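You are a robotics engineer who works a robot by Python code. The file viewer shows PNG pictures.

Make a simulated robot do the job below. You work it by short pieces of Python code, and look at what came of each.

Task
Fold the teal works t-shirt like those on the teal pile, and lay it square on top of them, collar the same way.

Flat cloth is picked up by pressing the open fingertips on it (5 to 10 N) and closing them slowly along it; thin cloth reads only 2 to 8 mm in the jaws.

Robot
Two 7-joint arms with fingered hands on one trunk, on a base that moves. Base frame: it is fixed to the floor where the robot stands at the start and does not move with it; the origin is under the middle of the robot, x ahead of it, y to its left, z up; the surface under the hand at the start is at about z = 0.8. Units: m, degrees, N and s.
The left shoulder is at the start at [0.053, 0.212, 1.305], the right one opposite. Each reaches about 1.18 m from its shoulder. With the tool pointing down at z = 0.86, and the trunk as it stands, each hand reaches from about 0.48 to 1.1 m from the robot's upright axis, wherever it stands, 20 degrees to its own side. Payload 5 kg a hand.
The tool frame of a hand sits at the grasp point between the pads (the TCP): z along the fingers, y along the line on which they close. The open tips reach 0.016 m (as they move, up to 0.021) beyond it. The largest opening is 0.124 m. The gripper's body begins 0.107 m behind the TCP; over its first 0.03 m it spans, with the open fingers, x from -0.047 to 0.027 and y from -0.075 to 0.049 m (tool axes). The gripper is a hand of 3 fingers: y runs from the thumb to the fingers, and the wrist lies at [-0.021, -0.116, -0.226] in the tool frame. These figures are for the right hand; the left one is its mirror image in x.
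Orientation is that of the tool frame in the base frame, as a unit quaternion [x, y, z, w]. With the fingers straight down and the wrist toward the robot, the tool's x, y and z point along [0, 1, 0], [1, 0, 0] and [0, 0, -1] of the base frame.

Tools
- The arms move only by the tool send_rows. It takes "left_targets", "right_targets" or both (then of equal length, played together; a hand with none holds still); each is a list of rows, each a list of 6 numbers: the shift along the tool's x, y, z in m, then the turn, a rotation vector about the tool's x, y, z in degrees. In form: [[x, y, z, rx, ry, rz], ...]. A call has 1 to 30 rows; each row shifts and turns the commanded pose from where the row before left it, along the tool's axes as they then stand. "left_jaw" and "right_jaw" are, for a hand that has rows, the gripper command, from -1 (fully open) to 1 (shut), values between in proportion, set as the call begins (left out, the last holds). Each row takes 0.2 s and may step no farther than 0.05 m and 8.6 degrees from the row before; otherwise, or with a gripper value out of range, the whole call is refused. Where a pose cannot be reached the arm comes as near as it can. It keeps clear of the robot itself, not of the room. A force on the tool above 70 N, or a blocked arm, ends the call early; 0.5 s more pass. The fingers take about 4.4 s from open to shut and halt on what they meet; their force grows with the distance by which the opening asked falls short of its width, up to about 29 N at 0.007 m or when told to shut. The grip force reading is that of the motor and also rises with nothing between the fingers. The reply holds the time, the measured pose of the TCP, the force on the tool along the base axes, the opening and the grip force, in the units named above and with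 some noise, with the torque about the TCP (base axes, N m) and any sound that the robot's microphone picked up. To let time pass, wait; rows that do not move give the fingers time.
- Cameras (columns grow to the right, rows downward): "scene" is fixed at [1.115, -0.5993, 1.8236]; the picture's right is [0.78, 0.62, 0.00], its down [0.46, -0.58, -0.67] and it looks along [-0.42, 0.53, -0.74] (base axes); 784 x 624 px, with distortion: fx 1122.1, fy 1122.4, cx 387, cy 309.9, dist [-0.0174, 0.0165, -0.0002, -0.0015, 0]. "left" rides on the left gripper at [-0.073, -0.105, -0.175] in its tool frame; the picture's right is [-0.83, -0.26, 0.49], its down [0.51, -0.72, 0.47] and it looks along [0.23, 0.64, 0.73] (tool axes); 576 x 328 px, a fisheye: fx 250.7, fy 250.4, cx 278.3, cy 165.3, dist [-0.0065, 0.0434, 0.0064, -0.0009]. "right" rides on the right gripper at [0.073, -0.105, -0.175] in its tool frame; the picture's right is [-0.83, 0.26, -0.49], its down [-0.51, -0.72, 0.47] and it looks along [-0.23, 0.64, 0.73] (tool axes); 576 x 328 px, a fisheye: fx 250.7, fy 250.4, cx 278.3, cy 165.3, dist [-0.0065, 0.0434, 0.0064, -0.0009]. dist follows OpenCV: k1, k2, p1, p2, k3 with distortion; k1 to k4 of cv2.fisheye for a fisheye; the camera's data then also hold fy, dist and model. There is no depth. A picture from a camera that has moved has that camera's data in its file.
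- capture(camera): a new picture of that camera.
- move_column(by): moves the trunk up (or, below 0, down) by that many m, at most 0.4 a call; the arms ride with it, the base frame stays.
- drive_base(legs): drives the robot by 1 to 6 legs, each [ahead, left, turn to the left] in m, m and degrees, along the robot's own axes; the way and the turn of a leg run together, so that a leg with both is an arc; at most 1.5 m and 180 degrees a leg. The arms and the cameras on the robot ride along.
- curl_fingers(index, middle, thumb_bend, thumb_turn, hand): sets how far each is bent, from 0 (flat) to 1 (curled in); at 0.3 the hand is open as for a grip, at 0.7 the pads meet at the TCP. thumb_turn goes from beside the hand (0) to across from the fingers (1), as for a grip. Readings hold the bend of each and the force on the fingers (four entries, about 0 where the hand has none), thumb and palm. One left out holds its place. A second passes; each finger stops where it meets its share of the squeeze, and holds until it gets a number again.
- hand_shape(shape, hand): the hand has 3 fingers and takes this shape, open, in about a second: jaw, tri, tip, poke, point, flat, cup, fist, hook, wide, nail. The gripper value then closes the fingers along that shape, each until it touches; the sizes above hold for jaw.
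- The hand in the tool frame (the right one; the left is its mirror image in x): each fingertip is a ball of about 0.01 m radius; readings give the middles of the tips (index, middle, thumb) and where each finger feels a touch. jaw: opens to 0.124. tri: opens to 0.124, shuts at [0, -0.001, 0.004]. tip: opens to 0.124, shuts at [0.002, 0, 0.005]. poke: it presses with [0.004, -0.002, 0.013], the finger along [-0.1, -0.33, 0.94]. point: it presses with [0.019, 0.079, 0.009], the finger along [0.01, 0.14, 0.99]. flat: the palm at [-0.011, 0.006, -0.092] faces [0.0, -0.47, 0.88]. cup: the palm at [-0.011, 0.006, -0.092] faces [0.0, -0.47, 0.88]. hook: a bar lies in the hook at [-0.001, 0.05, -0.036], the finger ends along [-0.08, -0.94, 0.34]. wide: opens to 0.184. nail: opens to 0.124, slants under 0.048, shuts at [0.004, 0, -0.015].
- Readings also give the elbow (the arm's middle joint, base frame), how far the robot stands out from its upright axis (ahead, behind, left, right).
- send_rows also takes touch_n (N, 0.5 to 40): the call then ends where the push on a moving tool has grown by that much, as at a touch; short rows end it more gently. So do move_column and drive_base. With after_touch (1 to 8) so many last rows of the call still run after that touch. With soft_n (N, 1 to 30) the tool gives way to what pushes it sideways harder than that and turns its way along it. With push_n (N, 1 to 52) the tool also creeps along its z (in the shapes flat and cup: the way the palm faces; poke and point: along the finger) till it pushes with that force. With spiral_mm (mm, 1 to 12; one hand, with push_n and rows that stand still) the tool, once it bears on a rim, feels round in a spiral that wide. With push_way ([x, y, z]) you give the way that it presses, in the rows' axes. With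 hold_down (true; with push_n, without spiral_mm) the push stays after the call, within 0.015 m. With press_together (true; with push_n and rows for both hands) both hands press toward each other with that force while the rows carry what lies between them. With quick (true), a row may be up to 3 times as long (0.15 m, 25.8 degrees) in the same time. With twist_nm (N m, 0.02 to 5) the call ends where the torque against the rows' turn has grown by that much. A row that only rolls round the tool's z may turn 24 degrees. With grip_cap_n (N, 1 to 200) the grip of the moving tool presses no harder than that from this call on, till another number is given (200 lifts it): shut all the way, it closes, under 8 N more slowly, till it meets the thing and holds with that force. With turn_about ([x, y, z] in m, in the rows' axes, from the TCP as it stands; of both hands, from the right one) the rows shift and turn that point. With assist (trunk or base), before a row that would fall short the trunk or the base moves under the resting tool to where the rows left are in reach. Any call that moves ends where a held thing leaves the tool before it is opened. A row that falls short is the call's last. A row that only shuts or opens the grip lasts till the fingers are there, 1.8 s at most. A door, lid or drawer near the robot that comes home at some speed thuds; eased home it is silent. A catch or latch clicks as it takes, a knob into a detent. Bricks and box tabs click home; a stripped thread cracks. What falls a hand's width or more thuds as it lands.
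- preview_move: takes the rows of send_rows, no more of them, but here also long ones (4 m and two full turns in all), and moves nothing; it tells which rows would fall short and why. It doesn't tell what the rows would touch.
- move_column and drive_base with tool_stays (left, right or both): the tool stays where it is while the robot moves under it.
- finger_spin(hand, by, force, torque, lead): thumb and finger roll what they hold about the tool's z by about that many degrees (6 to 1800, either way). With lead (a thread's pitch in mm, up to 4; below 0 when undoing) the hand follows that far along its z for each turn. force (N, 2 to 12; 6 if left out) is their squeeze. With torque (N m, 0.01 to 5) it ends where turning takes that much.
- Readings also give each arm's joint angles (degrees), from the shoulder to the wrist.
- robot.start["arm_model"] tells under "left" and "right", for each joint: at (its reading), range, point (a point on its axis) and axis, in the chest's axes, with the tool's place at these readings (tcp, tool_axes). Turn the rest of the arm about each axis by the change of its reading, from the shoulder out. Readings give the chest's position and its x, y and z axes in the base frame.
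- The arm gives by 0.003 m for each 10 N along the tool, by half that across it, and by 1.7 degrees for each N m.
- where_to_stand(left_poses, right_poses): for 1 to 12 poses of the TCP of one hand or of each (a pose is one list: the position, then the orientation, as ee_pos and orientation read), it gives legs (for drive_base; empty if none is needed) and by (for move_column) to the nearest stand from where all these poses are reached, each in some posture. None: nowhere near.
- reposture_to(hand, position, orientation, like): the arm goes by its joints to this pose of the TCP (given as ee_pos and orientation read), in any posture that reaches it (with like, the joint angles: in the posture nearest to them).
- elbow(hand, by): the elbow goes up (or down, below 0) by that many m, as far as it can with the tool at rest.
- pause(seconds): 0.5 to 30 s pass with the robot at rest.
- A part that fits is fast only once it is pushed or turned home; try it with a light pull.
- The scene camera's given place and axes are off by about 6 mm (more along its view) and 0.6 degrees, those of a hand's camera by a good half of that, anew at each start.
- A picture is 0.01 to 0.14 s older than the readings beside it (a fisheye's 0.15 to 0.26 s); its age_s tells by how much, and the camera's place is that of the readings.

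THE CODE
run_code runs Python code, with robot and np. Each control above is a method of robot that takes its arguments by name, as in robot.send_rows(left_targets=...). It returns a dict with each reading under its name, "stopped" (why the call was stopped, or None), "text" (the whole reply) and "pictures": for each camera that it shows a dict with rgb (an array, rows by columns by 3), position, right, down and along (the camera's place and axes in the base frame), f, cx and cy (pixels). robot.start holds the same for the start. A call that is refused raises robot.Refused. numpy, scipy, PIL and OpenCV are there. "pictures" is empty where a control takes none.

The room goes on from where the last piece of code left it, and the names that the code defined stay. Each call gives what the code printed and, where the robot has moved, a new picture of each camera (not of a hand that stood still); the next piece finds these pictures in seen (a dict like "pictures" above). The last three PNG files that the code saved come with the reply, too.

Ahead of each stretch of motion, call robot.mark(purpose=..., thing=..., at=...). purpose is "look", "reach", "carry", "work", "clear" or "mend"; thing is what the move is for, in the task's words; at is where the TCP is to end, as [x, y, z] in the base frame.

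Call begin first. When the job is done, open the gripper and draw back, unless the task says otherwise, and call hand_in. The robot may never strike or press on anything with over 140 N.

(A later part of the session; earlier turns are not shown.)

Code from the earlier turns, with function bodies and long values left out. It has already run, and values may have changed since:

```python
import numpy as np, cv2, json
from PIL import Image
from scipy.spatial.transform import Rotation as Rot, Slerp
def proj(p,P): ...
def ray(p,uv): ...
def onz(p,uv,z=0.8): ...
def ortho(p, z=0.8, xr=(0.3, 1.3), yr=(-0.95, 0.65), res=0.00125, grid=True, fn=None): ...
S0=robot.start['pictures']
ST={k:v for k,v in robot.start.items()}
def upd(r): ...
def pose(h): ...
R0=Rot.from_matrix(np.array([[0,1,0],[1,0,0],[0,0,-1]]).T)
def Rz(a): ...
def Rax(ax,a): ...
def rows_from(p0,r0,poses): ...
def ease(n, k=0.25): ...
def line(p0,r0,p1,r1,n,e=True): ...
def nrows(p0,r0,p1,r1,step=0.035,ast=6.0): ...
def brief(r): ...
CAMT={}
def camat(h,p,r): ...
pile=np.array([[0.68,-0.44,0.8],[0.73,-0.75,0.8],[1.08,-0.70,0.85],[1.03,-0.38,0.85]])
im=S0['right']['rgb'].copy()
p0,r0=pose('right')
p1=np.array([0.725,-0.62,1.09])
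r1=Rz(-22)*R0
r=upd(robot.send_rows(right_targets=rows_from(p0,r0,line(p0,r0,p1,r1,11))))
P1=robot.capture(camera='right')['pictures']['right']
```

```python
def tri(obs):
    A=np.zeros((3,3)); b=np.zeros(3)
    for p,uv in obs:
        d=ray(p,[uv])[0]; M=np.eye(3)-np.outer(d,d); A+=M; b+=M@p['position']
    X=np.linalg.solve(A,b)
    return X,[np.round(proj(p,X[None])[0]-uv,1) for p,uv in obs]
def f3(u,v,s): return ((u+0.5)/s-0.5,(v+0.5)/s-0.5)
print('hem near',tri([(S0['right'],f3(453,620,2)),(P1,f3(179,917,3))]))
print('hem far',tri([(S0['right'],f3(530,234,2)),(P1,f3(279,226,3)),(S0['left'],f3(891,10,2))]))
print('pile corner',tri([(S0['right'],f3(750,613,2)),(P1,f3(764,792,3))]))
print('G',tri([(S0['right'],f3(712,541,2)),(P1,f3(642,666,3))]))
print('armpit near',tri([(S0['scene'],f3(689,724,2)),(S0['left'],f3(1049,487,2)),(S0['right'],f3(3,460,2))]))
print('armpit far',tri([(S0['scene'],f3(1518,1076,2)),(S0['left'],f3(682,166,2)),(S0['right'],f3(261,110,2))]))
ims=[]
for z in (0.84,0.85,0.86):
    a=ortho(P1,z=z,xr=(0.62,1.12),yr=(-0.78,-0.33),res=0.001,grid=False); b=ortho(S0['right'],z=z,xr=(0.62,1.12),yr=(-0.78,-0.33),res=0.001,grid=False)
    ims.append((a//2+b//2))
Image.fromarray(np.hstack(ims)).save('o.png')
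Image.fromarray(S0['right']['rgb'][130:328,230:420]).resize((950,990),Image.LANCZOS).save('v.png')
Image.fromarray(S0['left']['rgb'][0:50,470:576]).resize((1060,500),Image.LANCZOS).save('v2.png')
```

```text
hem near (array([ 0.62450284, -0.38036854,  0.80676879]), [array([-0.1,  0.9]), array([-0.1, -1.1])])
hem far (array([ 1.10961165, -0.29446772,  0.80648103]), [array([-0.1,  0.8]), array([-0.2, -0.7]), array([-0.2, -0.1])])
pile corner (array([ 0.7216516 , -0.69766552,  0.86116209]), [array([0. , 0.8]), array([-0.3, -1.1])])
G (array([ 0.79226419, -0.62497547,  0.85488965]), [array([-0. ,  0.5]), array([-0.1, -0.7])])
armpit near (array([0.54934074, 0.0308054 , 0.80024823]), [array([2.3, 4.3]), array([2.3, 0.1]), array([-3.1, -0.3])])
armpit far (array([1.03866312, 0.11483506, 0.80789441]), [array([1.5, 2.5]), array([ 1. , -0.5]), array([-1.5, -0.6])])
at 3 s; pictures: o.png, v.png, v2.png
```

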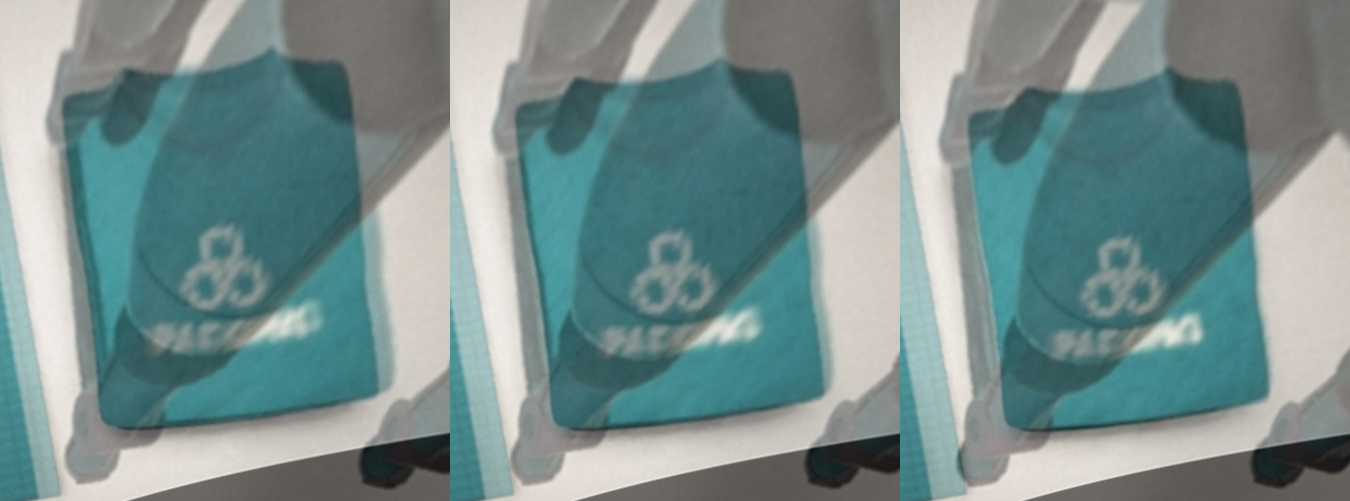

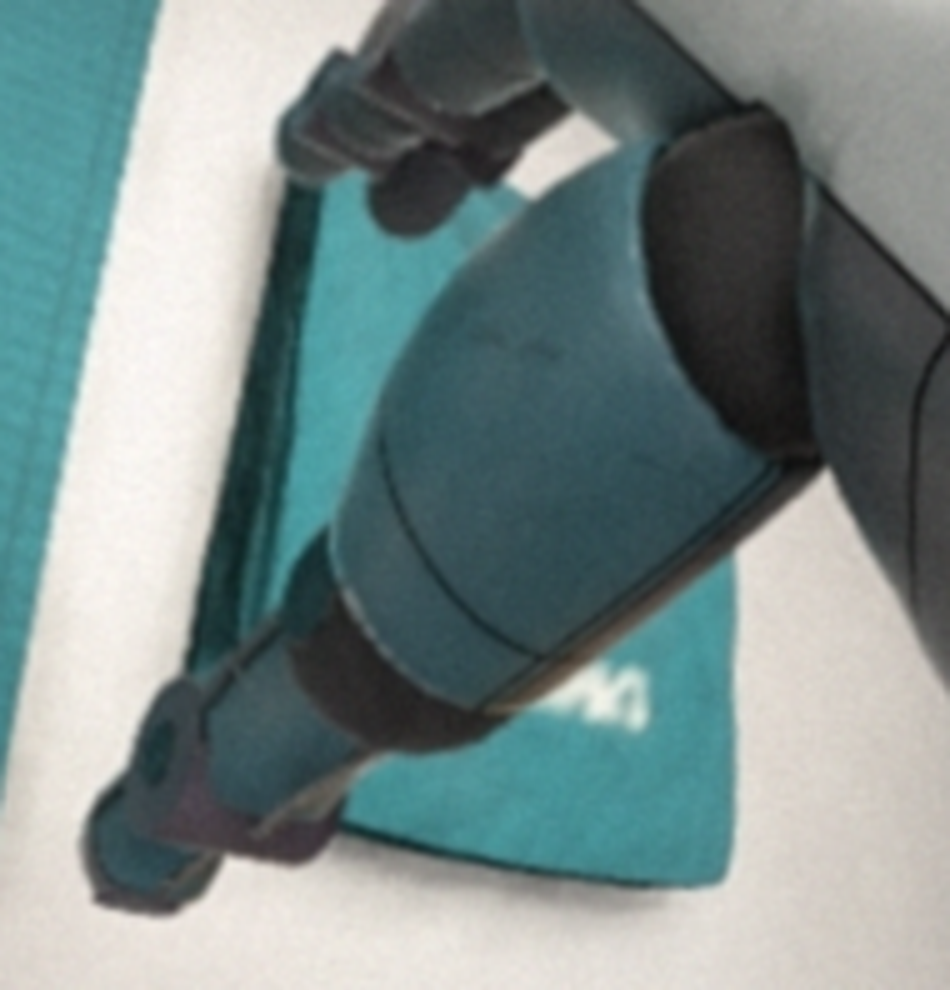

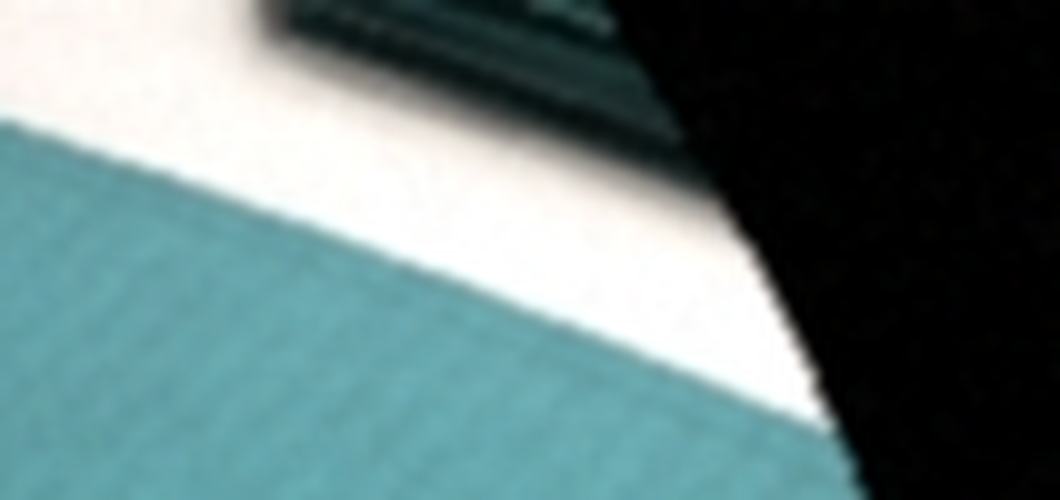

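```python
sc=robot.capture(camera='scene')['pictures']['scene']
Image.fromarray(sc['rgb'][200:624,0:330]).resize((990,1272),Image.LANCZOS).save('v.png')
print('floor line',onz(sc,[(190,328),(243,346)],0.0))
print('table edge',onz(sc,[(434,113),(784,228),(12,624)],0.802))
print('feet',onz(sc,[(130,478),(66,558),(100,515)],0.0))
ZC=0.806
def pts(p,l,s,z=ZC): return onz(p,[f3(u,v,s) for u,v in l],z)[:,:2]
print('right: hem near, hem far, armpit far, cuff far lo, cuff far hi, sh far',pts(S0['right'],[(453,620),(530,234),(261,110),(289,96),(245,41),(114,69)],2).round(3))
print('P1 hem',pts(P1,[(179,917),(279,226)],3).round(3))
print('left: hem far, armpit far, cufflo, cuffhi, neck far, neck near, armpit near, cuff near lo',pts(S0['left'],[(891,10),(682,166),(669,142),(564,179),(556,414),(629,547),(1049,487),(1113,515)],2).round(3))
print('scene: armpit near, cufflo, cuffhi, sh near, neck near, neck far, sh far, armpit far',pts(sc,[(689,724),(605,720),(600,527),(915,509),(1144,520),(1374,603),(1558,746),(1518,1076)],2).round(3))
PILE=onz(P1,[f3(*x,3) for x in [(277,792),(766,795),(718,352),(352,297),(447,289),(635,318)]],0.858)[:,:2]; print(PILE.round(3))
for h,p,yaw in [('left',(0.47,0.11,0.825),10),('left',(0.47,0.11,0.825),-20),('right',(0.66,-0.345,0.825),10)]:
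    p0,r0=pose(h); print(h,robot.preview_move(**{h+'_targets':rows_from(p0,r0,[(p,Rz(yaw)*R0)])})['text'])
print(ST['right_joint angles'],ST['right_elbow'])
```

```text
floor line [[-0.22702522  0.39299327  0.        ]
 [-0.10171219  0.42753014  0.        ]]
table edge [[ 0.34040621  0.47863     0.802     ]
 [ 0.85059116  0.5733314   0.802     ]
 [ 0.50530343 -0.42748928  0.802     ]]
feet [[-3.94955418e-02  4.61915569e-02  2.22044605e-16]
 [-7.14179362e-04 -1.46907136e-01 -2.22044605e-16]
 [-2.16195798e-02 -4.62373040e-02  0.00000000e+00]]
right: hem near, hem far, armpit far, cuff far lo, cuff far hi, sh far [[ 0.626 -0.38 ]
 [ 1.113 -0.294]
 [ 1.042  0.112]
 [ 1.094  0.105]
 [ 1.152  0.246]
 [ 0.966  0.32 ]]
P1 hem [[ 0.623 -0.381]
 [ 1.108 -0.296]]
left: hem far, armpit far, cufflo, cuffhi, neck far, neck near, armpit near, cuff near lo [[ 1.11  -0.295]
 [ 1.041  0.117]
 [ 1.097  0.108]
 [ 1.153  0.253]
 [ 0.826  0.369]
 [ 0.673  0.344]
 [ 0.552  0.036]
 [ 0.509  0.008]]
scene: armpit near, cufflo, cuffhi, sh near, neck near, neck far, sh far, armpit far [[0.546 0.031]
 [0.505 0.002]
 [0.396 0.12 ]
 [0.544 0.259]
 [0.664 0.343]
 [0.815 0.37 ]
 [0.955 0.336]
 [1.036 0.118]]
[[ 0.693 -0.435]
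 [ 0.718 -0.701]
 [ 1.045 -0.668]
 [ 1.007 -0.396]
 [ 1.035 -0.458]
 [ 1.055 -0.599]]
left every row is in reach
left fingertips at the last pose, as now bent (base frame): [[0.541, 0.114, 0.821], [0.537, 0.138, 0.82], [0.399, 0.098, 0.823]]
left every row is in reach
left fingertips at the last pose, as now bent (base frame): [[0.534, 0.077, 0.821], [0.542, 0.101, 0.82], [0.402, 0.135, 0.823]]
right every row is in reach
right fingertips at the last pose, as now bent (base frame): [[0.729, -0.325, 0.819], [0.735, -0.35, 0.818], [0.59, -0.359, 0.821]]
[63.3, 72.4, -29.8, 94.3, -122.8, 74.4, -144.8] [0.185, -0.6621, 1.209]
at 3 s; pictures: scene, v.png
```

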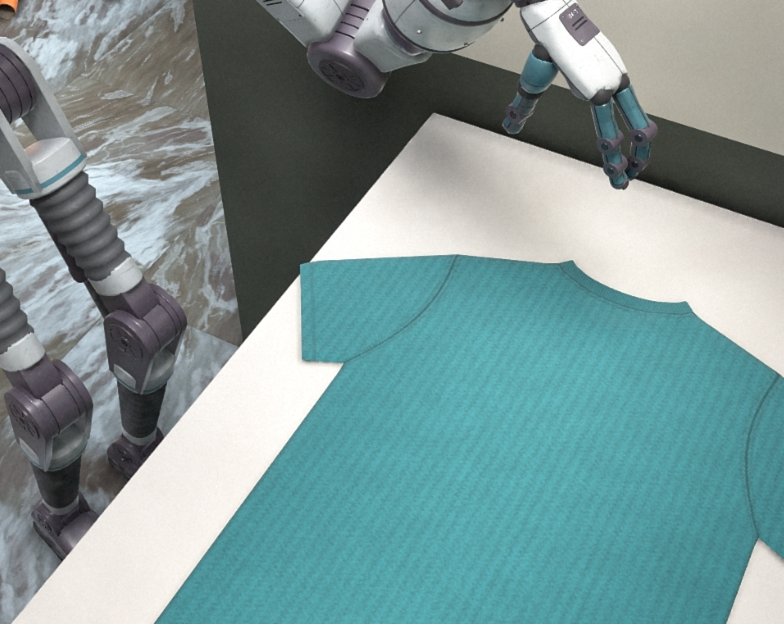

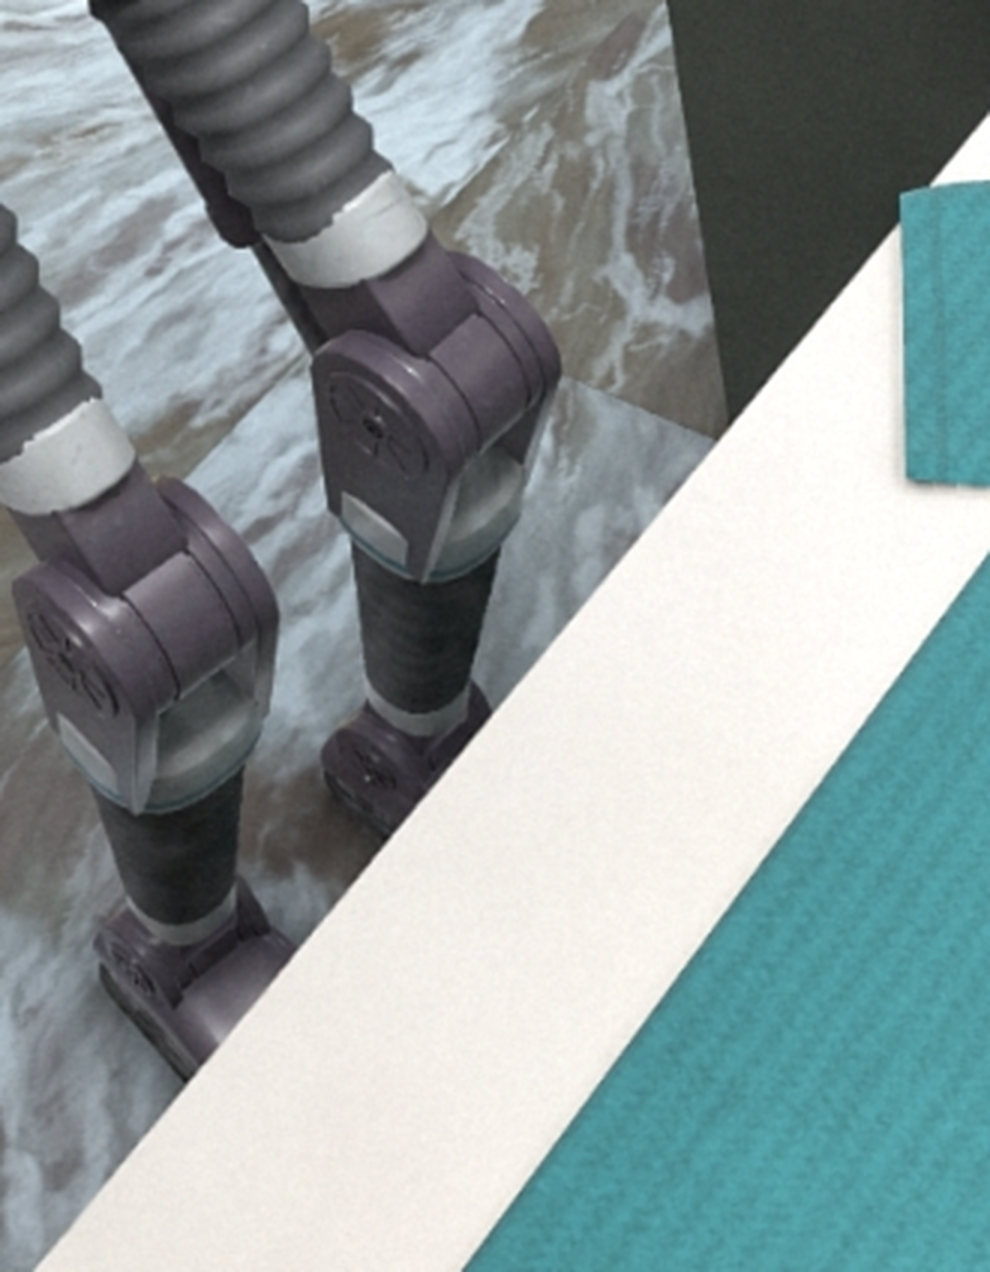

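```python
def plane(p,uvs):
    D=ray(p,uvs); n=np.linalg.svd(D)[2][-1]; return n,n@p['position']
def edge_scan(p,a,b,n=12,half=5):
    g=cv2.GaussianBlur(p['rgb'].astype(np.float32).mean(2),(0,0),1.0)
    a=np.array(a,float);b=np.array(b,float); d=(b-a)/np.linalg.norm(b-a); nn=np.array([-d[1],d[0]]); out=[]
    for t in np.linspace(0,1,n):
        s=np.arange(-half,half+.01,0.1); q=a+(b-a)*t+s[:,None]*nn
        from scipy.ndimage import map_coordinates
        v=map_coordinates(g,[q[:,1],q[:,0]],order=3,mode='nearest'); i=np.argmax(np.abs(np.gradient(v))); out.append(q[i])
    return np.array(out)
e1=edge_scan(sc,(670,121),(780,154)); e0=edge_scan(sc,(455,54),(500,68))
e2=edge_scan(S0['left'],(172,240),(189,324),half=4)
n1,d1=plane(sc,np.r_[e0,e1]); n2,d2=plane(S0['left'],e2)
for x in(-0.1,0.1,0.3,0.6,0.9):
    yz=np.linalg.solve([n1[1:],n2[1:]],[d1-n1[0]*x,d2-n2[0]*x]); print(x,yz.round(3))
for z in (0.85,0.9,0.95,1.0): print(z,onz(sc,[e0[0],e1[-1]],z)[:,:2].round(3).tolist(),onz(S0['left'],[e2[0],e2[-1]],z)[:,:2].round(3).tolist())
print('table left edge',onz(S0['left'],edge_scan(S0['left'],(214,262),(234,325),n=3),0.802).round(3))
print('corner',tri([(P1,f3(1045,218,3)),(S0['right'],f3(958,290,2))]))
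```

```text
-0.1 [0.427 0.893]
0.1 [0.455 0.9  ]
0.3 [0.484 0.906]
0.6 [0.526 0.915]
0.9 [0.569 0.924]
0.85 [[0.315, 0.561], [0.795, 0.649]] [[0.854, 0.64], [0.651, 0.604]]
0.9 [[0.357, 0.502], [0.812, 0.585]] [[0.814, 0.58], [0.639, 0.549]]
0.95 [[0.398, 0.442], [0.828, 0.521]] [[0.774, 0.52], [0.627, 0.494]]
1.0 [[0.439, 0.382], [0.845, 0.457]] [[0.733, 0.46], [0.616, 0.439]]
table left edge [[0.78  0.557 0.802]
 [0.703 0.543 0.802]
 [0.635 0.532 0.802]]
corner (array([ 0.96611005, -0.69466622,  1.15929727]), [array([ -9.9, -34.9]), array([-0.1, 24.5])])
at 3 s; pictures: none, as the robot has not moved
```

```python
from scipy.optimize import least_squares
AM=robot.start['arm_model']
TH=9.9; O=np.array([0.868,-0.3375]); Wd=np.array([np.cos(np.radians(TH)),np.sin(np.radians(TH))]); Ud=np.array([-Wd[1],Wd[0]])
def B(u,w,z=0.0): return np.r_[O+u*Ud+w*Wd,z]
def UW(p): d=np.asarray(p)[...,:2]-O; return np.stack([d@Ud,d@Wd],-1)
def Rt(yaw,tilt=0,roll=0): # yaw from the table's far direction; tilt>0: fingertips toward the thumb side
    return Rz(TH+yaw)*R0*Rot.from_euler('x',tilt,degrees=True)*Rot.from_euler('y',roll,degrees=True)
def fk(h,q):
    m=AM[h]; R=np.eye(3); t=np.zeros(3); P=[]
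    for i in range(7):
        a=np.array(m['axis'][i]);a=a/np.linalg.norm(a); p=np.array(m['point'][i]); P.append(R@p+t)
        Ri=cv2.Rodrigues(a*np.radians(q[i]-m['at'][i]))[0]
        t=R@(p-Ri@p)+t; R=R@Ri
    return R@np.array(m['tcp'])+t, R@np.array(m['tool_axes']).T, np.array(P)
def chest(x=None,y=None,hd=None):
    cp=np.array(ST['chest position']); CA=np.array(ST['chest axes']).T
    if x is None: return cp,CA
    x0,y0,h0=ST['robot x, y, heading']; Rr=Rz(hd-h0).as_matrix()
    return Rr@(cp-[x0,y0,0])+[x,y,0],Rr@CA
def ik(h,p,r,q0,ch,wq=0.002):
    cp,CA=ch; pt=CA.T@(np.array(p)-cp); Rm=CA.T@r.as_matrix(); lo,hi=np.array(AM[h]['range']).T; q0=np.clip(q0,lo+1.01,hi-1.01)
    def f(q,w,qq):
        a,b,_=fk(h,q); return np.r_[(a-pt)*100,Rot.from_matrix(Rm.T@b).as_rotvec()*20,(q-qq)*w]
    s=least_squares(f,q0,bounds=(lo+1,hi-1),args=(wq,q0)); a,b,P=fk(h,s.x)
    return s.x,np.linalg.norm(a-pt),np.degrees(Rot.from_matrix(Rm.T@b).magnitude()),(CA@P.T).T+cp
def track(h,poses,ch,q=None,show=None):
    q=np.array(ST[h+'_joint angles']) if q is None else q
    for i,(p,r) in enumerate(poses):
        q,e,ea,P=ik(h,p,r,q,ch)
        if show is None or i in show or i==len(poses)-1: print(' ',h,i,'err %.3f %.1f'%(e,ea),q.round(0),'elbow uwz',UW(P[3]).round(2),P[3][2].round(2))
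    return q
cp,CA=chest(); a,b,P=fk('right',ST['right_joint angles']); print(CA@a+cp,CA@P[3]+cp)
print('tilt check',Rt(-TH,20).apply([0,0,1]))
for (u,w,hd) in [(0.22,-0.74,TH),(0.22,-0.68,TH)]:
    x,y,_=B(u,w); ch=chest(x,y,hd); print('stand',x,y,hd)
    for h,seq in [('left',[(B(.52,-.33,.825),Rt(0)),(B(.52,-.136,.95),Rt(0)),(B(.52,.035,.835),Rt(0)),(B(.52,.33,.825),Rt(0))]),
                  ('right',[(B(.04,-.21,.825),Rt(40)),(B(.05,-.07,.835),Rt(-40)),(B(.04,.21,.825),Rt(-40)),(B(.05,.07,.835),Rt(40))])]:
        track(h,seq,ch)
def pl(p,r): return [float(x) for x in (*p,*r.as_quat())]
print(robot.where_to_stand(left_poses=[pl(B(.52,-.33,.825),Rt(0)),pl(B(.52,.33,.825),Rt(0))],right_poses=[pl(B(.04,-.21,.825),Rt(40)),pl(B(.04,.21,.825),Rt(-40))])['text'])
print('crate',onz(P1,[f3(1000,975,3),f3(1210,885,3),f3(1240,920,3)],0.0),onz(P1,[f3(1000,975,3),f3(1210,885,3),f3(1240,920,3)],0.3))
print('table right',UW(onz(P1,[f3(1205,868,3),f3(995,268,3),f3(980,980,3)],0.802)))
```

```text
[ 0.725058   -0.61999797  1.08967284] [ 0.18475155 -0.66229406  1.20859398]
tilt check [-0.34202014  0.         -0.93969262]
stand 0.10119469658399727 -0.24800348245271284 9.9
  left 0 err 0.000 0.0 [ -5.  19.  11. 142.  19. -80.   8.] elbow uwz [ 0.59 -0.85] 0.88
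  left 1 err 0.000 0.0 [  31.   21.    4.  128.   21. -100.   10.] elbow uwz [ 0.61 -0.57] 0.88
  left 2 err 0.000 0.0 [ 42.  17.  -3.  96.  16. -80.   5.] elbow uwz [ 0.57 -0.49] 0.89
  left 3 err 0.014 3.5 [ 90.   7.  -5.   9.  13. -38.  -9.] elbow uwz [ 0.49 -0.23] 1.17
  right 0 err 0.000 0.0 [  44.   60.  -49.  126. -136.   54. -162.] elbow uwz [-0.39 -0.57] 1.07
  right 1 err 0.000 0.0 [  62.   38.  -61.  111. -163.  103.  -86.] elbow uwz [-0.26 -0.41] 1.02
  right 2 err 0.000 0.0 [  80.   18.  -60.   57. -160.   78. -104.] elbow uwz [-0.11 -0.28] 1.08
  right 3 err 0.000 0.2 [ 110.   40. -121.   84.  -93.   22. -171.] elbow uwz [-0.28 -0.31] 1.29
stand 0.1603012561532836 -0.2376877364359483 9.9
  left 0 err 0.019 3.7 [-12.  16.  17. 143.  26. -76.   2.] elbow uwz [ 0.57 -0.85] 0.9
  left 1 err 0.000 0.0 [  25.   21.    7.  135.   22. -102.   10.] elbow uwz [ 0.6  -0.56] 0.86
  left 2 err 0.000 0.0 [ 35.  17.  -1. 106.  16. -83.   5.] elbow uwz [ 0.57 -0.48] 0.87
  left 3 err 0.000 0.0 [ 75.  10.  -6.  39.  13. -57.  -4.] elbow uwz [ 0.51 -0.23] 1.06
  right 0 err 0.000 0.0 [  39.   64.  -49.  133. -141.   53. -156.] elbow uwz [-0.41 -0.54] 1.09
  right 1 err 0.000 0.0 [  61.   41.  -64.  119. -163.  106.  -81.] elbow uwz [-0.28 -0.37] 1.03
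  right 2 err 0.000 0.0 [  76.   24.  -62.   72. -159.   84.  -98.] elbow uwz [-0.16 -0.25] 1.07
  right 3 err 0.000 0.0 [  82.   49.  -80.   95. -115.   43. -171.] elbow uwz [-0.33 -0.33] 1.15
legs: [[0.225, 0.15, 0.0]]
by: 0.0
crate [[ 0.4597461  -1.59763415  0.        ]
 [ 0.54869597 -2.39921701  0.        ]
 [ 0.42461579 -2.52309084  0.        ]] [[ 0.50571572 -1.34073727  0.3       ]
 [ 0.57357243 -1.95223645  0.3       ]
 [ 0.47891605 -2.04673541  0.3       ]]
table right [[-0.80982103 -0.37917264]
 [-0.82444428  0.40299334]
 [-0.49614438 -0.37684822]]
at 3 s; pictures: scene
```

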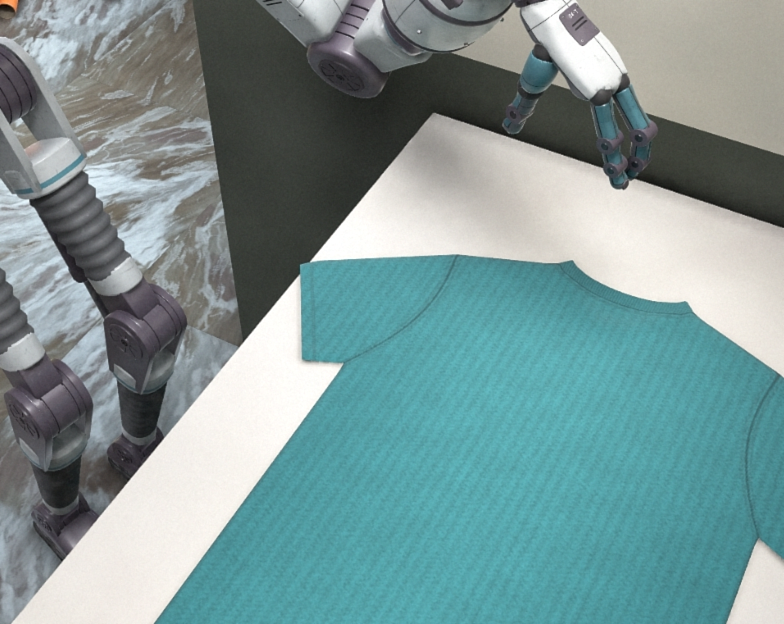

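```python
def leg_to(u,w,hd):
    x,y,_=B(u,w); x0,y0,h0=ST['robot x, y, heading']; dh=hd-h0
    d=Rz(-(h0+dh/2)).apply([x-x0,y-y0,0]); a=np.radians(dh)/2; k=1 if abs(a)<1e-6 else a/np.sin(a)
    return [float(d[0]*k),float(d[1]*k),float(dh)]
lg=leg_to(0.28,-0.78,TH); print(lg)
robot.mark(purpose='reach',thing='teal t-shirt, near sleeve and hem corner',at=B(.52,-.33,.84).tolist())
r=upd(robot.drive_base(legs=[lg])); brief(r); print(r['robot x, y, heading'],UW(r['robot x, y, heading'][:2]),r['chest position'],r['left_elbow'],r['right_elbow'],r['stands out'])
ch=chest()
for q0 in ([45,55,-45,125,45,-55,20],[35,35,-20,120,0,-70,0],[35,45,-30,120,-20,-70,0]):
    print(q0); track('right',[(B(.04,-.21,.93),Rt(35)),(B(.04,-.21,.825),Rt(35)),(B(.05,-.07,.835),Rt(-35))],ch,q=np.array(q0,float))
```

```text
[0.030421536575422695, -0.20079342927149285, 9.9]
t 5.3 stopped None
  left [0.6605, 0.2048, 1.0292] [0.645, 0.764, 0.0, 0.002] F [-0.2, -0.4, 0.5] gap 0.1237 gf 0.0 ff [0.0, 0.1, 0.0, 0.1, 0.1, 0.0]
  right [0.8679, -0.68, 1.0903] [0.776, 0.631, 0.001, -0.002] F [0.0, 0.3, 0.1] gap 0.1237 gf 0.1 ff [0.0, 0.1, 0.0, 0.0, 0.0, 0.0]
[0.0473, -0.1964, 9.7] [ 0.28010114 -0.78422003] [0.0795, -0.1877, 1.3132] [0.2459, 0.2571, 0.9298] [0.343, -0.8159, 1.209] [0.81, 0.26, 0.5, 0.74]
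[45, 55, -45, 125, 45, -55, 20]
  right 0 err 0.000 0.0 [ 49.  66. -40. 127.  58. -59.  17.] elbow uwz [-0.36 -0.61] 1.13
  right 1 err 0.000 0.0 [ 42.  62. -44. 120.  50. -51.  15.] elbow uwz [-0.34 -0.62] 1.09
  right 2 err 0.000 0.0 [ 50.  35. -40. 107.  10. -96.  72.] elbow uwz [-0.18 -0.51] 0.97
[35, 35, -20, 120, 0, -70, 0]
  right 0 err 0.000 0.0 [ 30.  39.  -7. 127.  50. -85.  -2.] elbow uwz [-0.23 -0.64] 0.94
  right 1 err 0.000 0.0 [ 23.  37.  -9. 120.  45. -74.  -8.] elbow uwz [-0.21 -0.68] 0.92
  right 2 err 0.000 0.0 [ 38.  13. -14. 107. -11. -96.  45.] elbow uwz [-0.03 -0.56] 0.87
[35, 45, -30, 120, -20, -70, 0]
  right 0 err 0.000 0.0 [ 31.  44. -11. 127.  52. -80.   1.] elbow uwz [-0.26 -0.63] 0.97
  right 1 err 0.000 0.0 [ 24.  42. -14. 120.  47. -70.  -4.] elbow uwz [-0.24 -0.68] 0.95
  right 2 err 0.000 0.0 [ 39.  16. -18. 107.  -8. -96.  49.] elbow uwz [-0.05 -0.55] 0.88
at 5 s; pictures: scene, right, left
```

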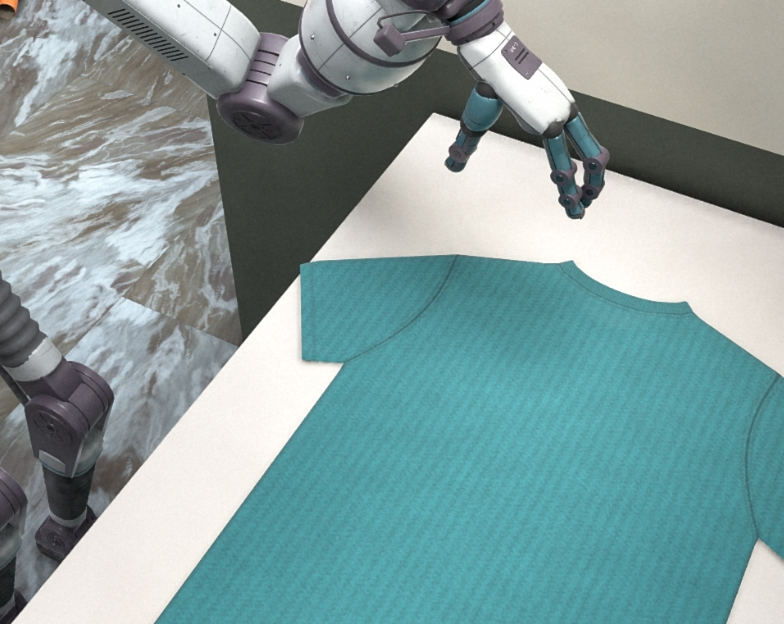

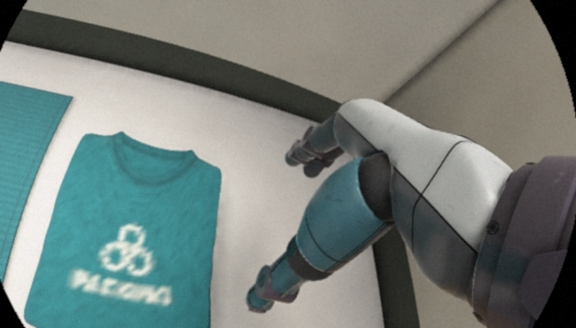

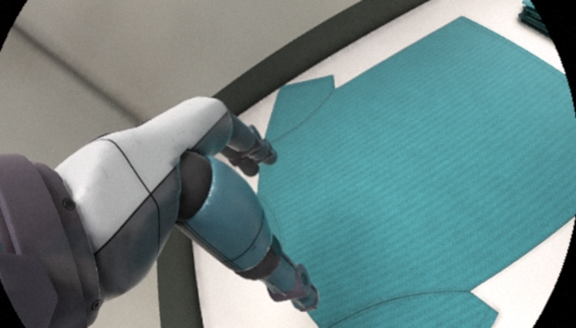

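```python
def orthoT(p,z=0.806,ur=(-0.45,0.85),wr=(-0.45,0.45),res=0.001,fn=None,grid=True,marks=()):
    ws=np.arange(wr[1],wr[0],-res); us=np.arange(ur[1],ur[0],-res)
    Wm,Um=np.meshgrid(ws,us,indexing='ij'); XY=O+Um[...,None]*Ud+Wm[...,None]*Wd
    uv=proj(p,np.concatenate([XY,np.full(Um.shape+(1,),z)],-1)).astype(np.float32)
    im=cv2.remap(np.ascontiguousarray(p['rgb']),uv[...,0],uv[...,1],cv2.INTER_CUBIC)
    if grid:
        ov=im.copy()
        for w in np.arange(np.ceil(wr[0]*10)/10,wr[1],0.1):
            r=int(round((wr[1]-w)/res)); cv2.line(ov,(0,r),(im.shape[1],r),(255,255,0),1)
            for t in(im,ov): cv2.putText(t,f'{w:.1f}',(2,r-2),0,0.5,(255,0,0),1)
        for u in np.arange(np.ceil(ur[0]*10)/10,ur[1],0.1):
            c=int(round((ur[1]-u)/res)); cv2.line(ov,(c,0),(c,im.shape[0]),(255,255,0),1)
            for t in(im,ov): cv2.putText(t,f'{u:.1f}',(c+2,14),0,0.5,(255,0,0),1)
        im=cv2.addWeighted(im,0.7,ov,0.3,0)
    for u,w in marks: cv2.circle(im,(int(round((ur[1]-u)/res)),int(round((wr[1]-w)/res))),4,(255,0,0),1)
    if fn: Image.fromarray(im).save(fn)
    return im
P2=dict(seen)
orthoT(P2['left'],fn='o_left.png')
p1=B(.04,-.21,.95); r1=Rt(35)
robot.mark(purpose='reach',thing='teal t-shirt, near hem corner',at=p1.tolist())
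r=upd(robot.reposture_to(hand='right',position=p1.tolist(),orientation=r1.as_quat().tolist(),like=[48,62,-36,127,57,-63,15])); brief(r); print(r['right_joint angles'],r['right_elbow'])
c=robot.capture(camera='right')['pictures']['right']
orthoT(c,fn='o_right.png'); orthoT(sc,fn='o_scene.png');
```

```text
t 11.2 stopped None
  left [0.6612, 0.2033, 1.0294] [0.645, 0.764, -0.001, 0.001] F [0.2, -0.6, 0.7] gap 0.1237 gf 0.0 ff [0.0, 0.0, 0.0, 0.1, 0.0, 0.0]
  right [0.6545, -0.335, 0.95] [0.384, 0.923, -0.001, 0.002] F [0.4, -0.2, -0.1] gap 0.1237 gf 0.2 ff [0.0, 0.0, 0.0, 0.1, 0.0, 0.0]
[46.5, 64.1, -34.3, 127.7, 58.5, -63.9, 15.5] [0.3321, -0.7881, 1.1151]
at 11 s; pictures: scene, right, o_left.png, o_right.png, o_scene.png
```

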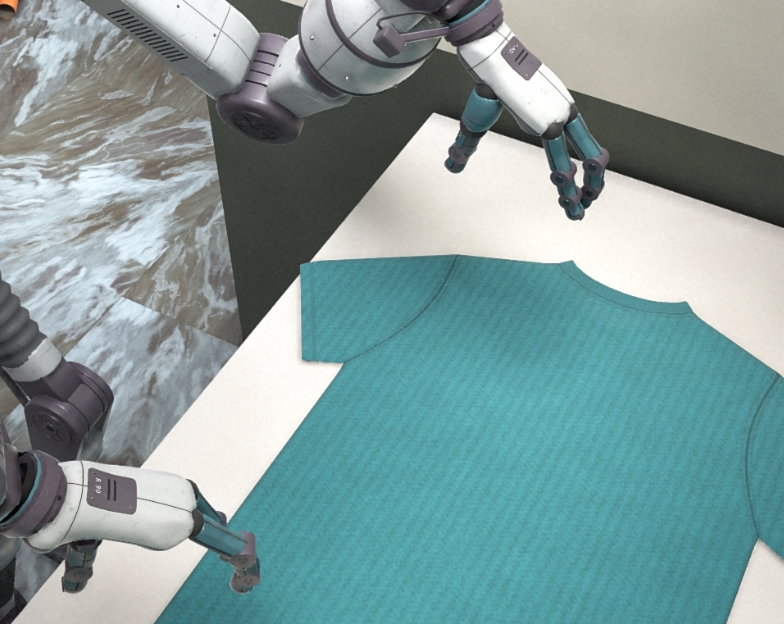

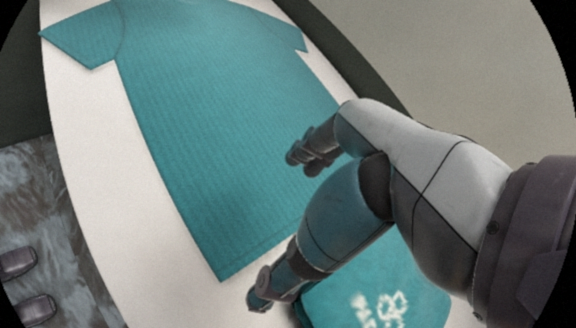

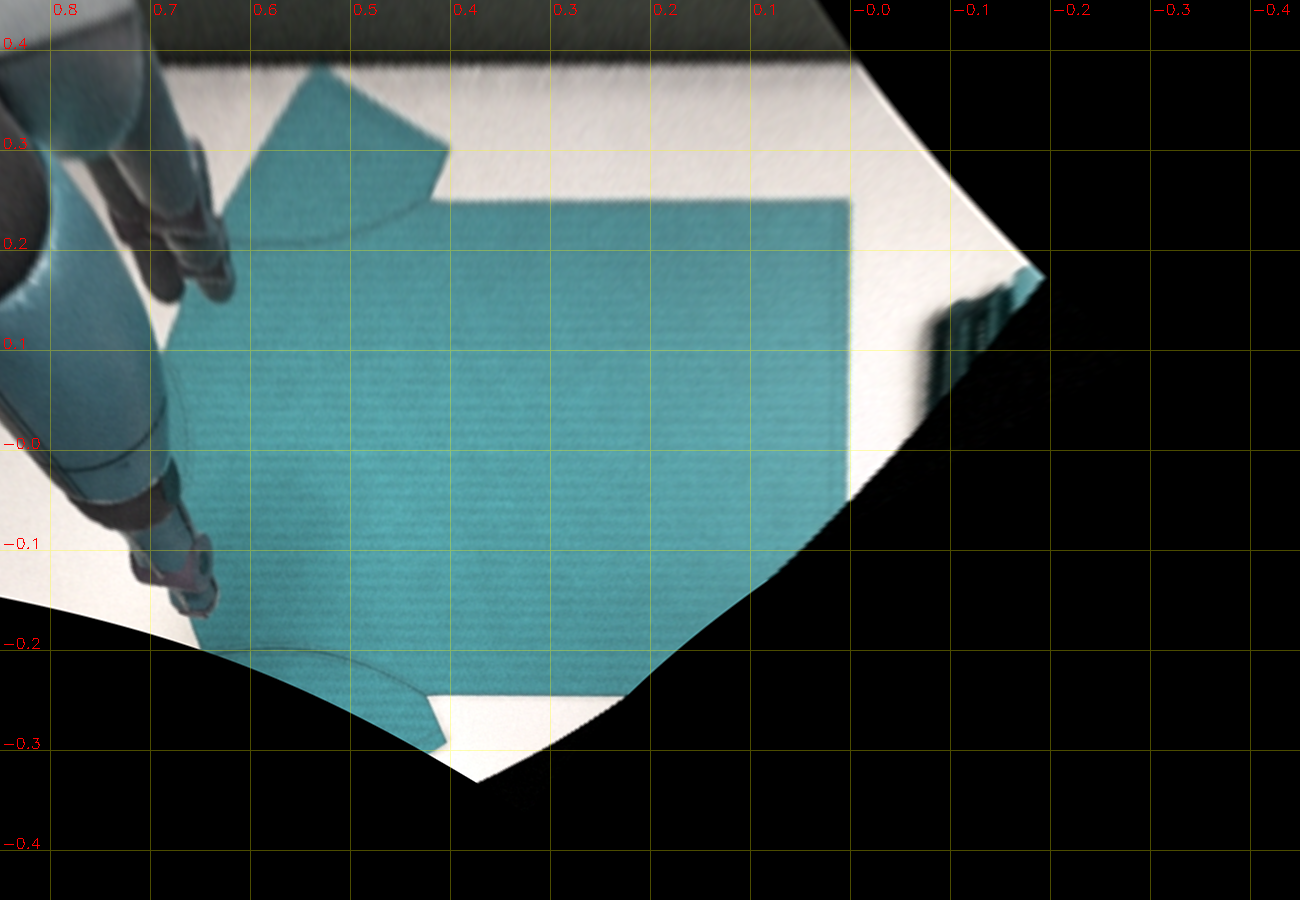

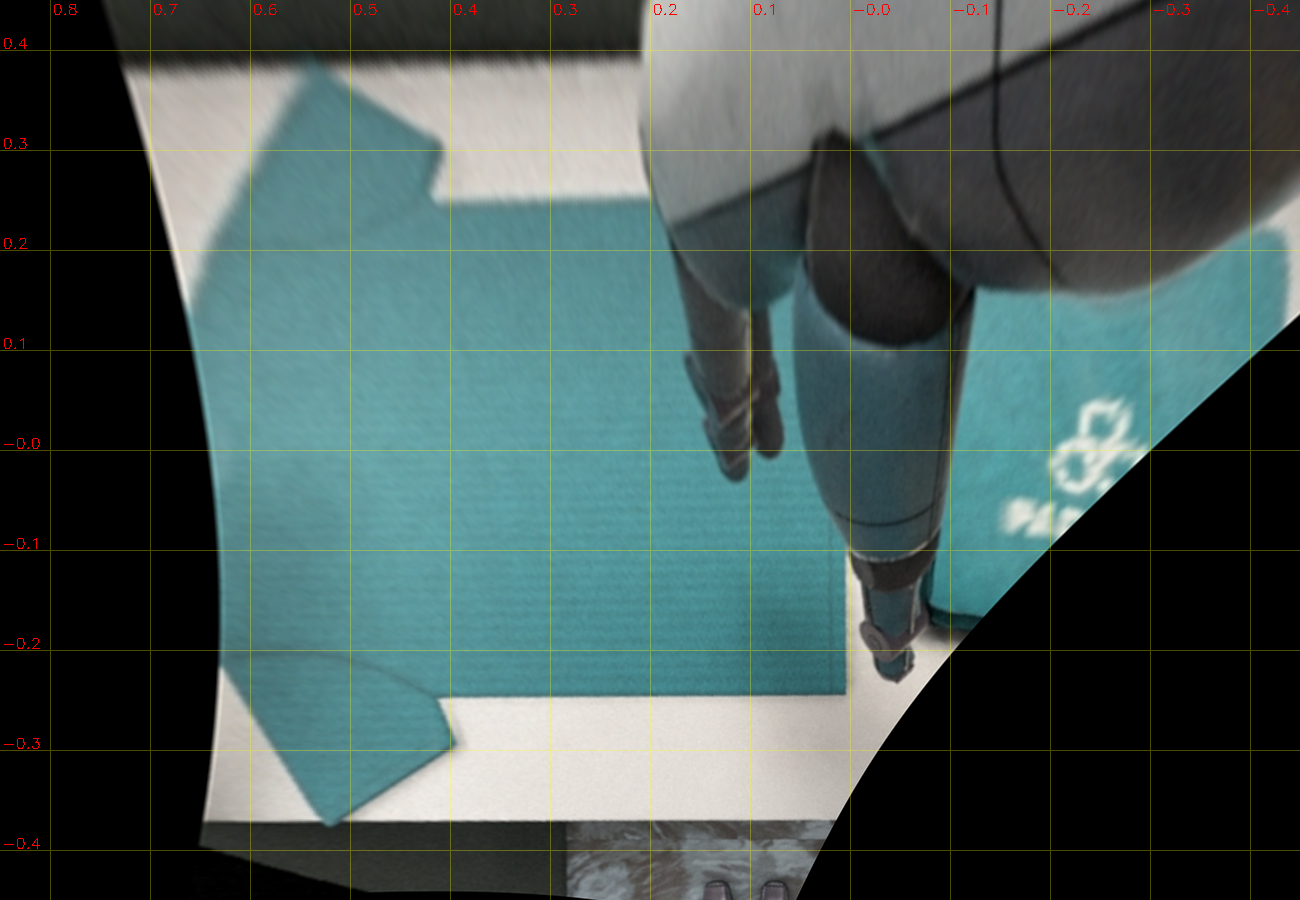

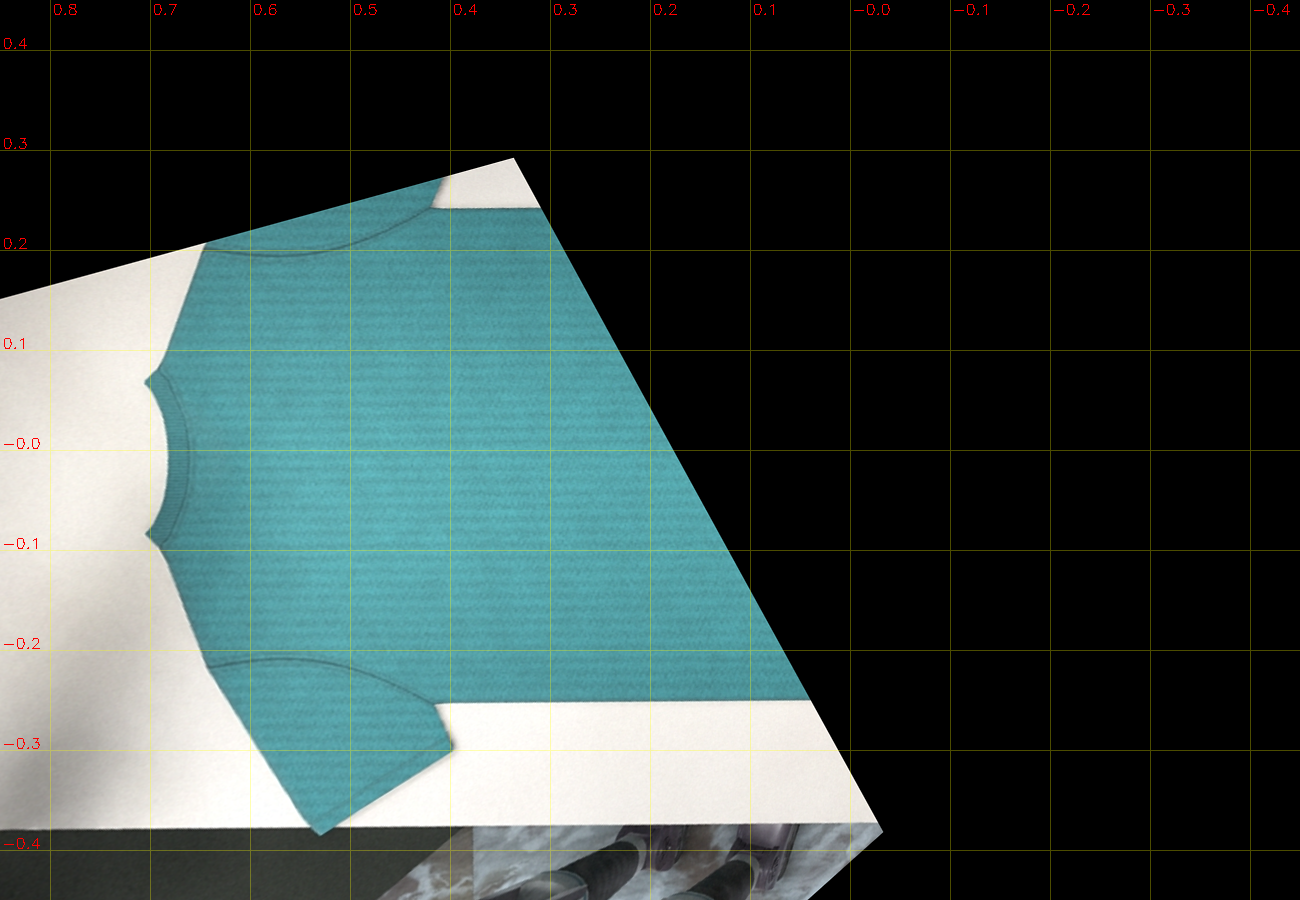

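```python
def jaw(g): return float(1-2*g/0.124)
def ydir(yaw): return np.array([np.sin(np.radians(yaw)),np.cos(np.radians(yaw))])
def bez(P,n,e=True):
    P=[np.array(x,float) for x in P]; t=np.linspace(0,1,200)[:,None]; Q=[np.tile(x,(200,1)) for x in P]
    while len(Q)>1: Q=[a*(1-t)+b*t for a,b in zip(Q,Q[1:])]
    C=Q[0]; L=np.r_[0,np.cumsum(np.linalg.norm(np.diff(C,axis=0),axis=1))]; L/=L[-1]
    s=ease(n) if e else np.arange(1,n+1)/n
    return np.stack([np.interp(s,L,C[:,k]) for k in range(3)],1),s
def curve(h,ctrl,r1,n,rend=1.0):
    p0,r0=pose(h); C,s=bez([p0]+list(ctrl),n); sl=Slerp([0,1],Rot.concatenate([r0,r1]))
    return [(c,sl(min(t/rend,1))) for c,t in zip(C,s)]
def go(L=None,R=None,preview=False,**kw):
    a={}
    if L is not None: a['left_targets']=rows_from(*pose('left'),L)
    if R is not None: a['right_targets']=rows_from(*pose('right'),R)
    if preview:
        for k,v in a.items():
            v=np.array(v); print(k,len(v),'max step %.3f %.1f'%(np.linalg.norm(v[:,:3],axis=1).max(),np.linalg.norm(v[:,3:],axis=1).max()))
        r=robot.preview_move(**a); print(r['text']); return r
    r=upd(robot.send_rows(**a,**kw)); rep(); return r
def rep():
    print('t',ST['time_s'],'stopped',ST['stopped'])
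    for h in('left','right'):
        p,r=pose(h); y=r.apply([0,1,0]); e=ST[h+'_elbow']
        print(' ',h,'uwz',UW(p).round(4),p[2],'yaw %.1f'%(np.degrees(np.arctan2(y[1],y[0]))-TH),'F',ST[h+'_force'],'gap',ST[h+'_finger_gap'],'gf',ST[h+'_finger_force'],ST[h+'_finger forces'],'\n     tips',ST[h+'_fingertips'],'q',ST[h+'_joint angles'],'elbow',UW(e).round(2),e[2])
G=0.055; half=(G+0.021)/2
gl=np.array([0.518,-0.352])+half*ydir(0); gr=np.array([0.014,-0.234])+half*ydir(35)
L=curve('left',[B(*gl,0.95),B(*gl,0.842)],Rt(0),13); R=curve('right',[B(*gr,0.89),B(*gr,0.842)],Rt(35),13)
go(L,R,preview=True)
robot.mark(purpose='reach',thing='teal t-shirt, near sleeve and hem corner',at=B(*gl,0.825).tolist())
r=go(L,R,left_jaw=jaw(G),right_jaw=jaw(G))
```

```text
left_targets 13 max step 0.028 0.0
right_targets 13 max step 0.010 0.0
every row is in reach
left fingertips at the last pose, as now bent (base frame): [[0.541, 0.123, 0.838], [0.537, 0.147, 0.837], [0.399, 0.107, 0.84]]
right fingertips at the last pose, as now bent (base frame): [[0.705, -0.279, 0.838], [0.723, -0.296, 0.837], [0.61, -0.387, 0.84]]
t 14.4 stopped None
  left uwz [ 0.5175 -0.314 ] 0.8419 yaw -0.1 F [0.3, -0.4, 0.5] gap 0.0541 gf 0.0 [0.0, 0.0, 0.1, 0.0, 0.1, 0.1] 
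     tips [[-0.0076, 0.0368, 0.0057], [0.0148, 0.0373, 0.0055], [-0.0007, -0.0391, 0.0044]] q [6.8, 23.1, -3.2, 139.4, 12.1, -86.0, 19.6] elbow [ 0.68 -0.8 ] 0.8688
  right uwz [ 0.0372 -0.2033] 0.8422 yaw 34.9 F [0.1, 0.0, 0.2] gap 0.0535 gf 0.1 [0.0, 0.1, 0.0, 0.1, 0.0, 0.0] 
     tips [[0.008, 0.0365, 0.0054], [-0.0146, 0.0372, 0.0054], [-0.0005, -0.038, 0.004]] q [39.6, 60.5, -37.8, 120.6, 51.4, -55.0, 11.9] elbow [-0.34 -0.62] 1.075
at 14 s; pictures: scene, right, left
```

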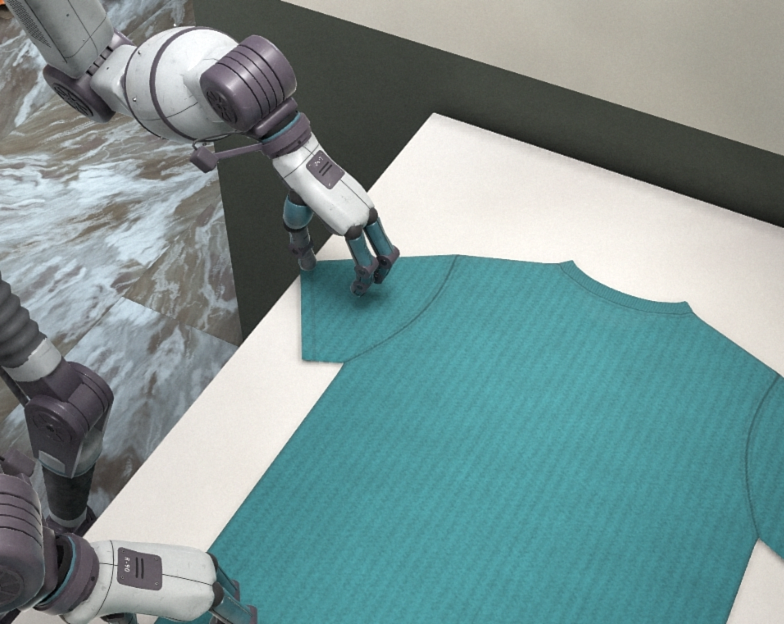

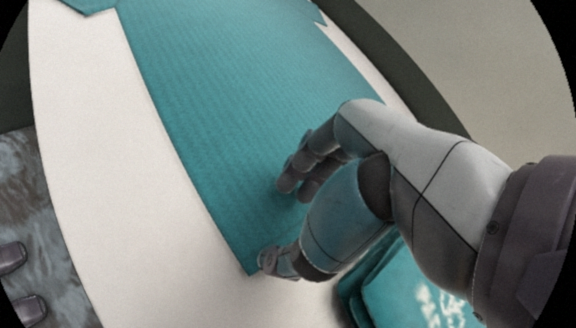

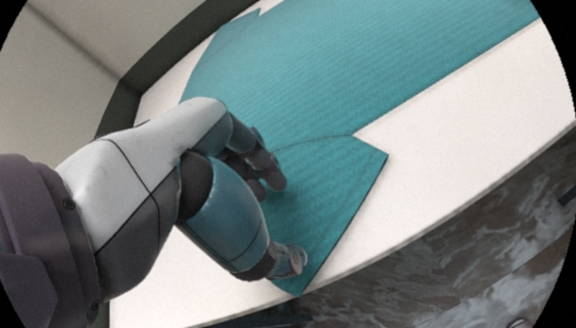

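```python
def tips(h):
    p,r=pose(h); return p+r.apply(np.array(ST[h+'_fingertips']))
def cap(c): return robot.capture(camera=c)['pictures'][c]
def showtips(fn='v.png',z=0.806,box={'left':(180,130,420,328),'right':(180,130,420,328)}):
    ims=[]
    for h in('left','right'):
        c=cap(h); im=cv2.resize(c['rgb'],None,fx=3,fy=3,interpolation=cv2.INTER_CUBIC)
        T=tips(h); Tz=T.copy(); Tz[:,2]=z
        for a,b in zip(proj(c,T),proj(c,Tz)):
            cv2.circle(im,tuple(((a+.5)*3).astype(int)),3,(255,255,0),-1); cv2.circle(im,tuple(((b+.5)*3).astype(int)),4,(255,0,0),-1)
        x0,y0,x1,y1=box[h]; ims.append(im[y0*3:y1*3,x0*3:x1*3])
    Image.fromarray(np.hstack(ims)).save(fn)
showtips()
```

```text
at 14 s; pictures: v.png
```

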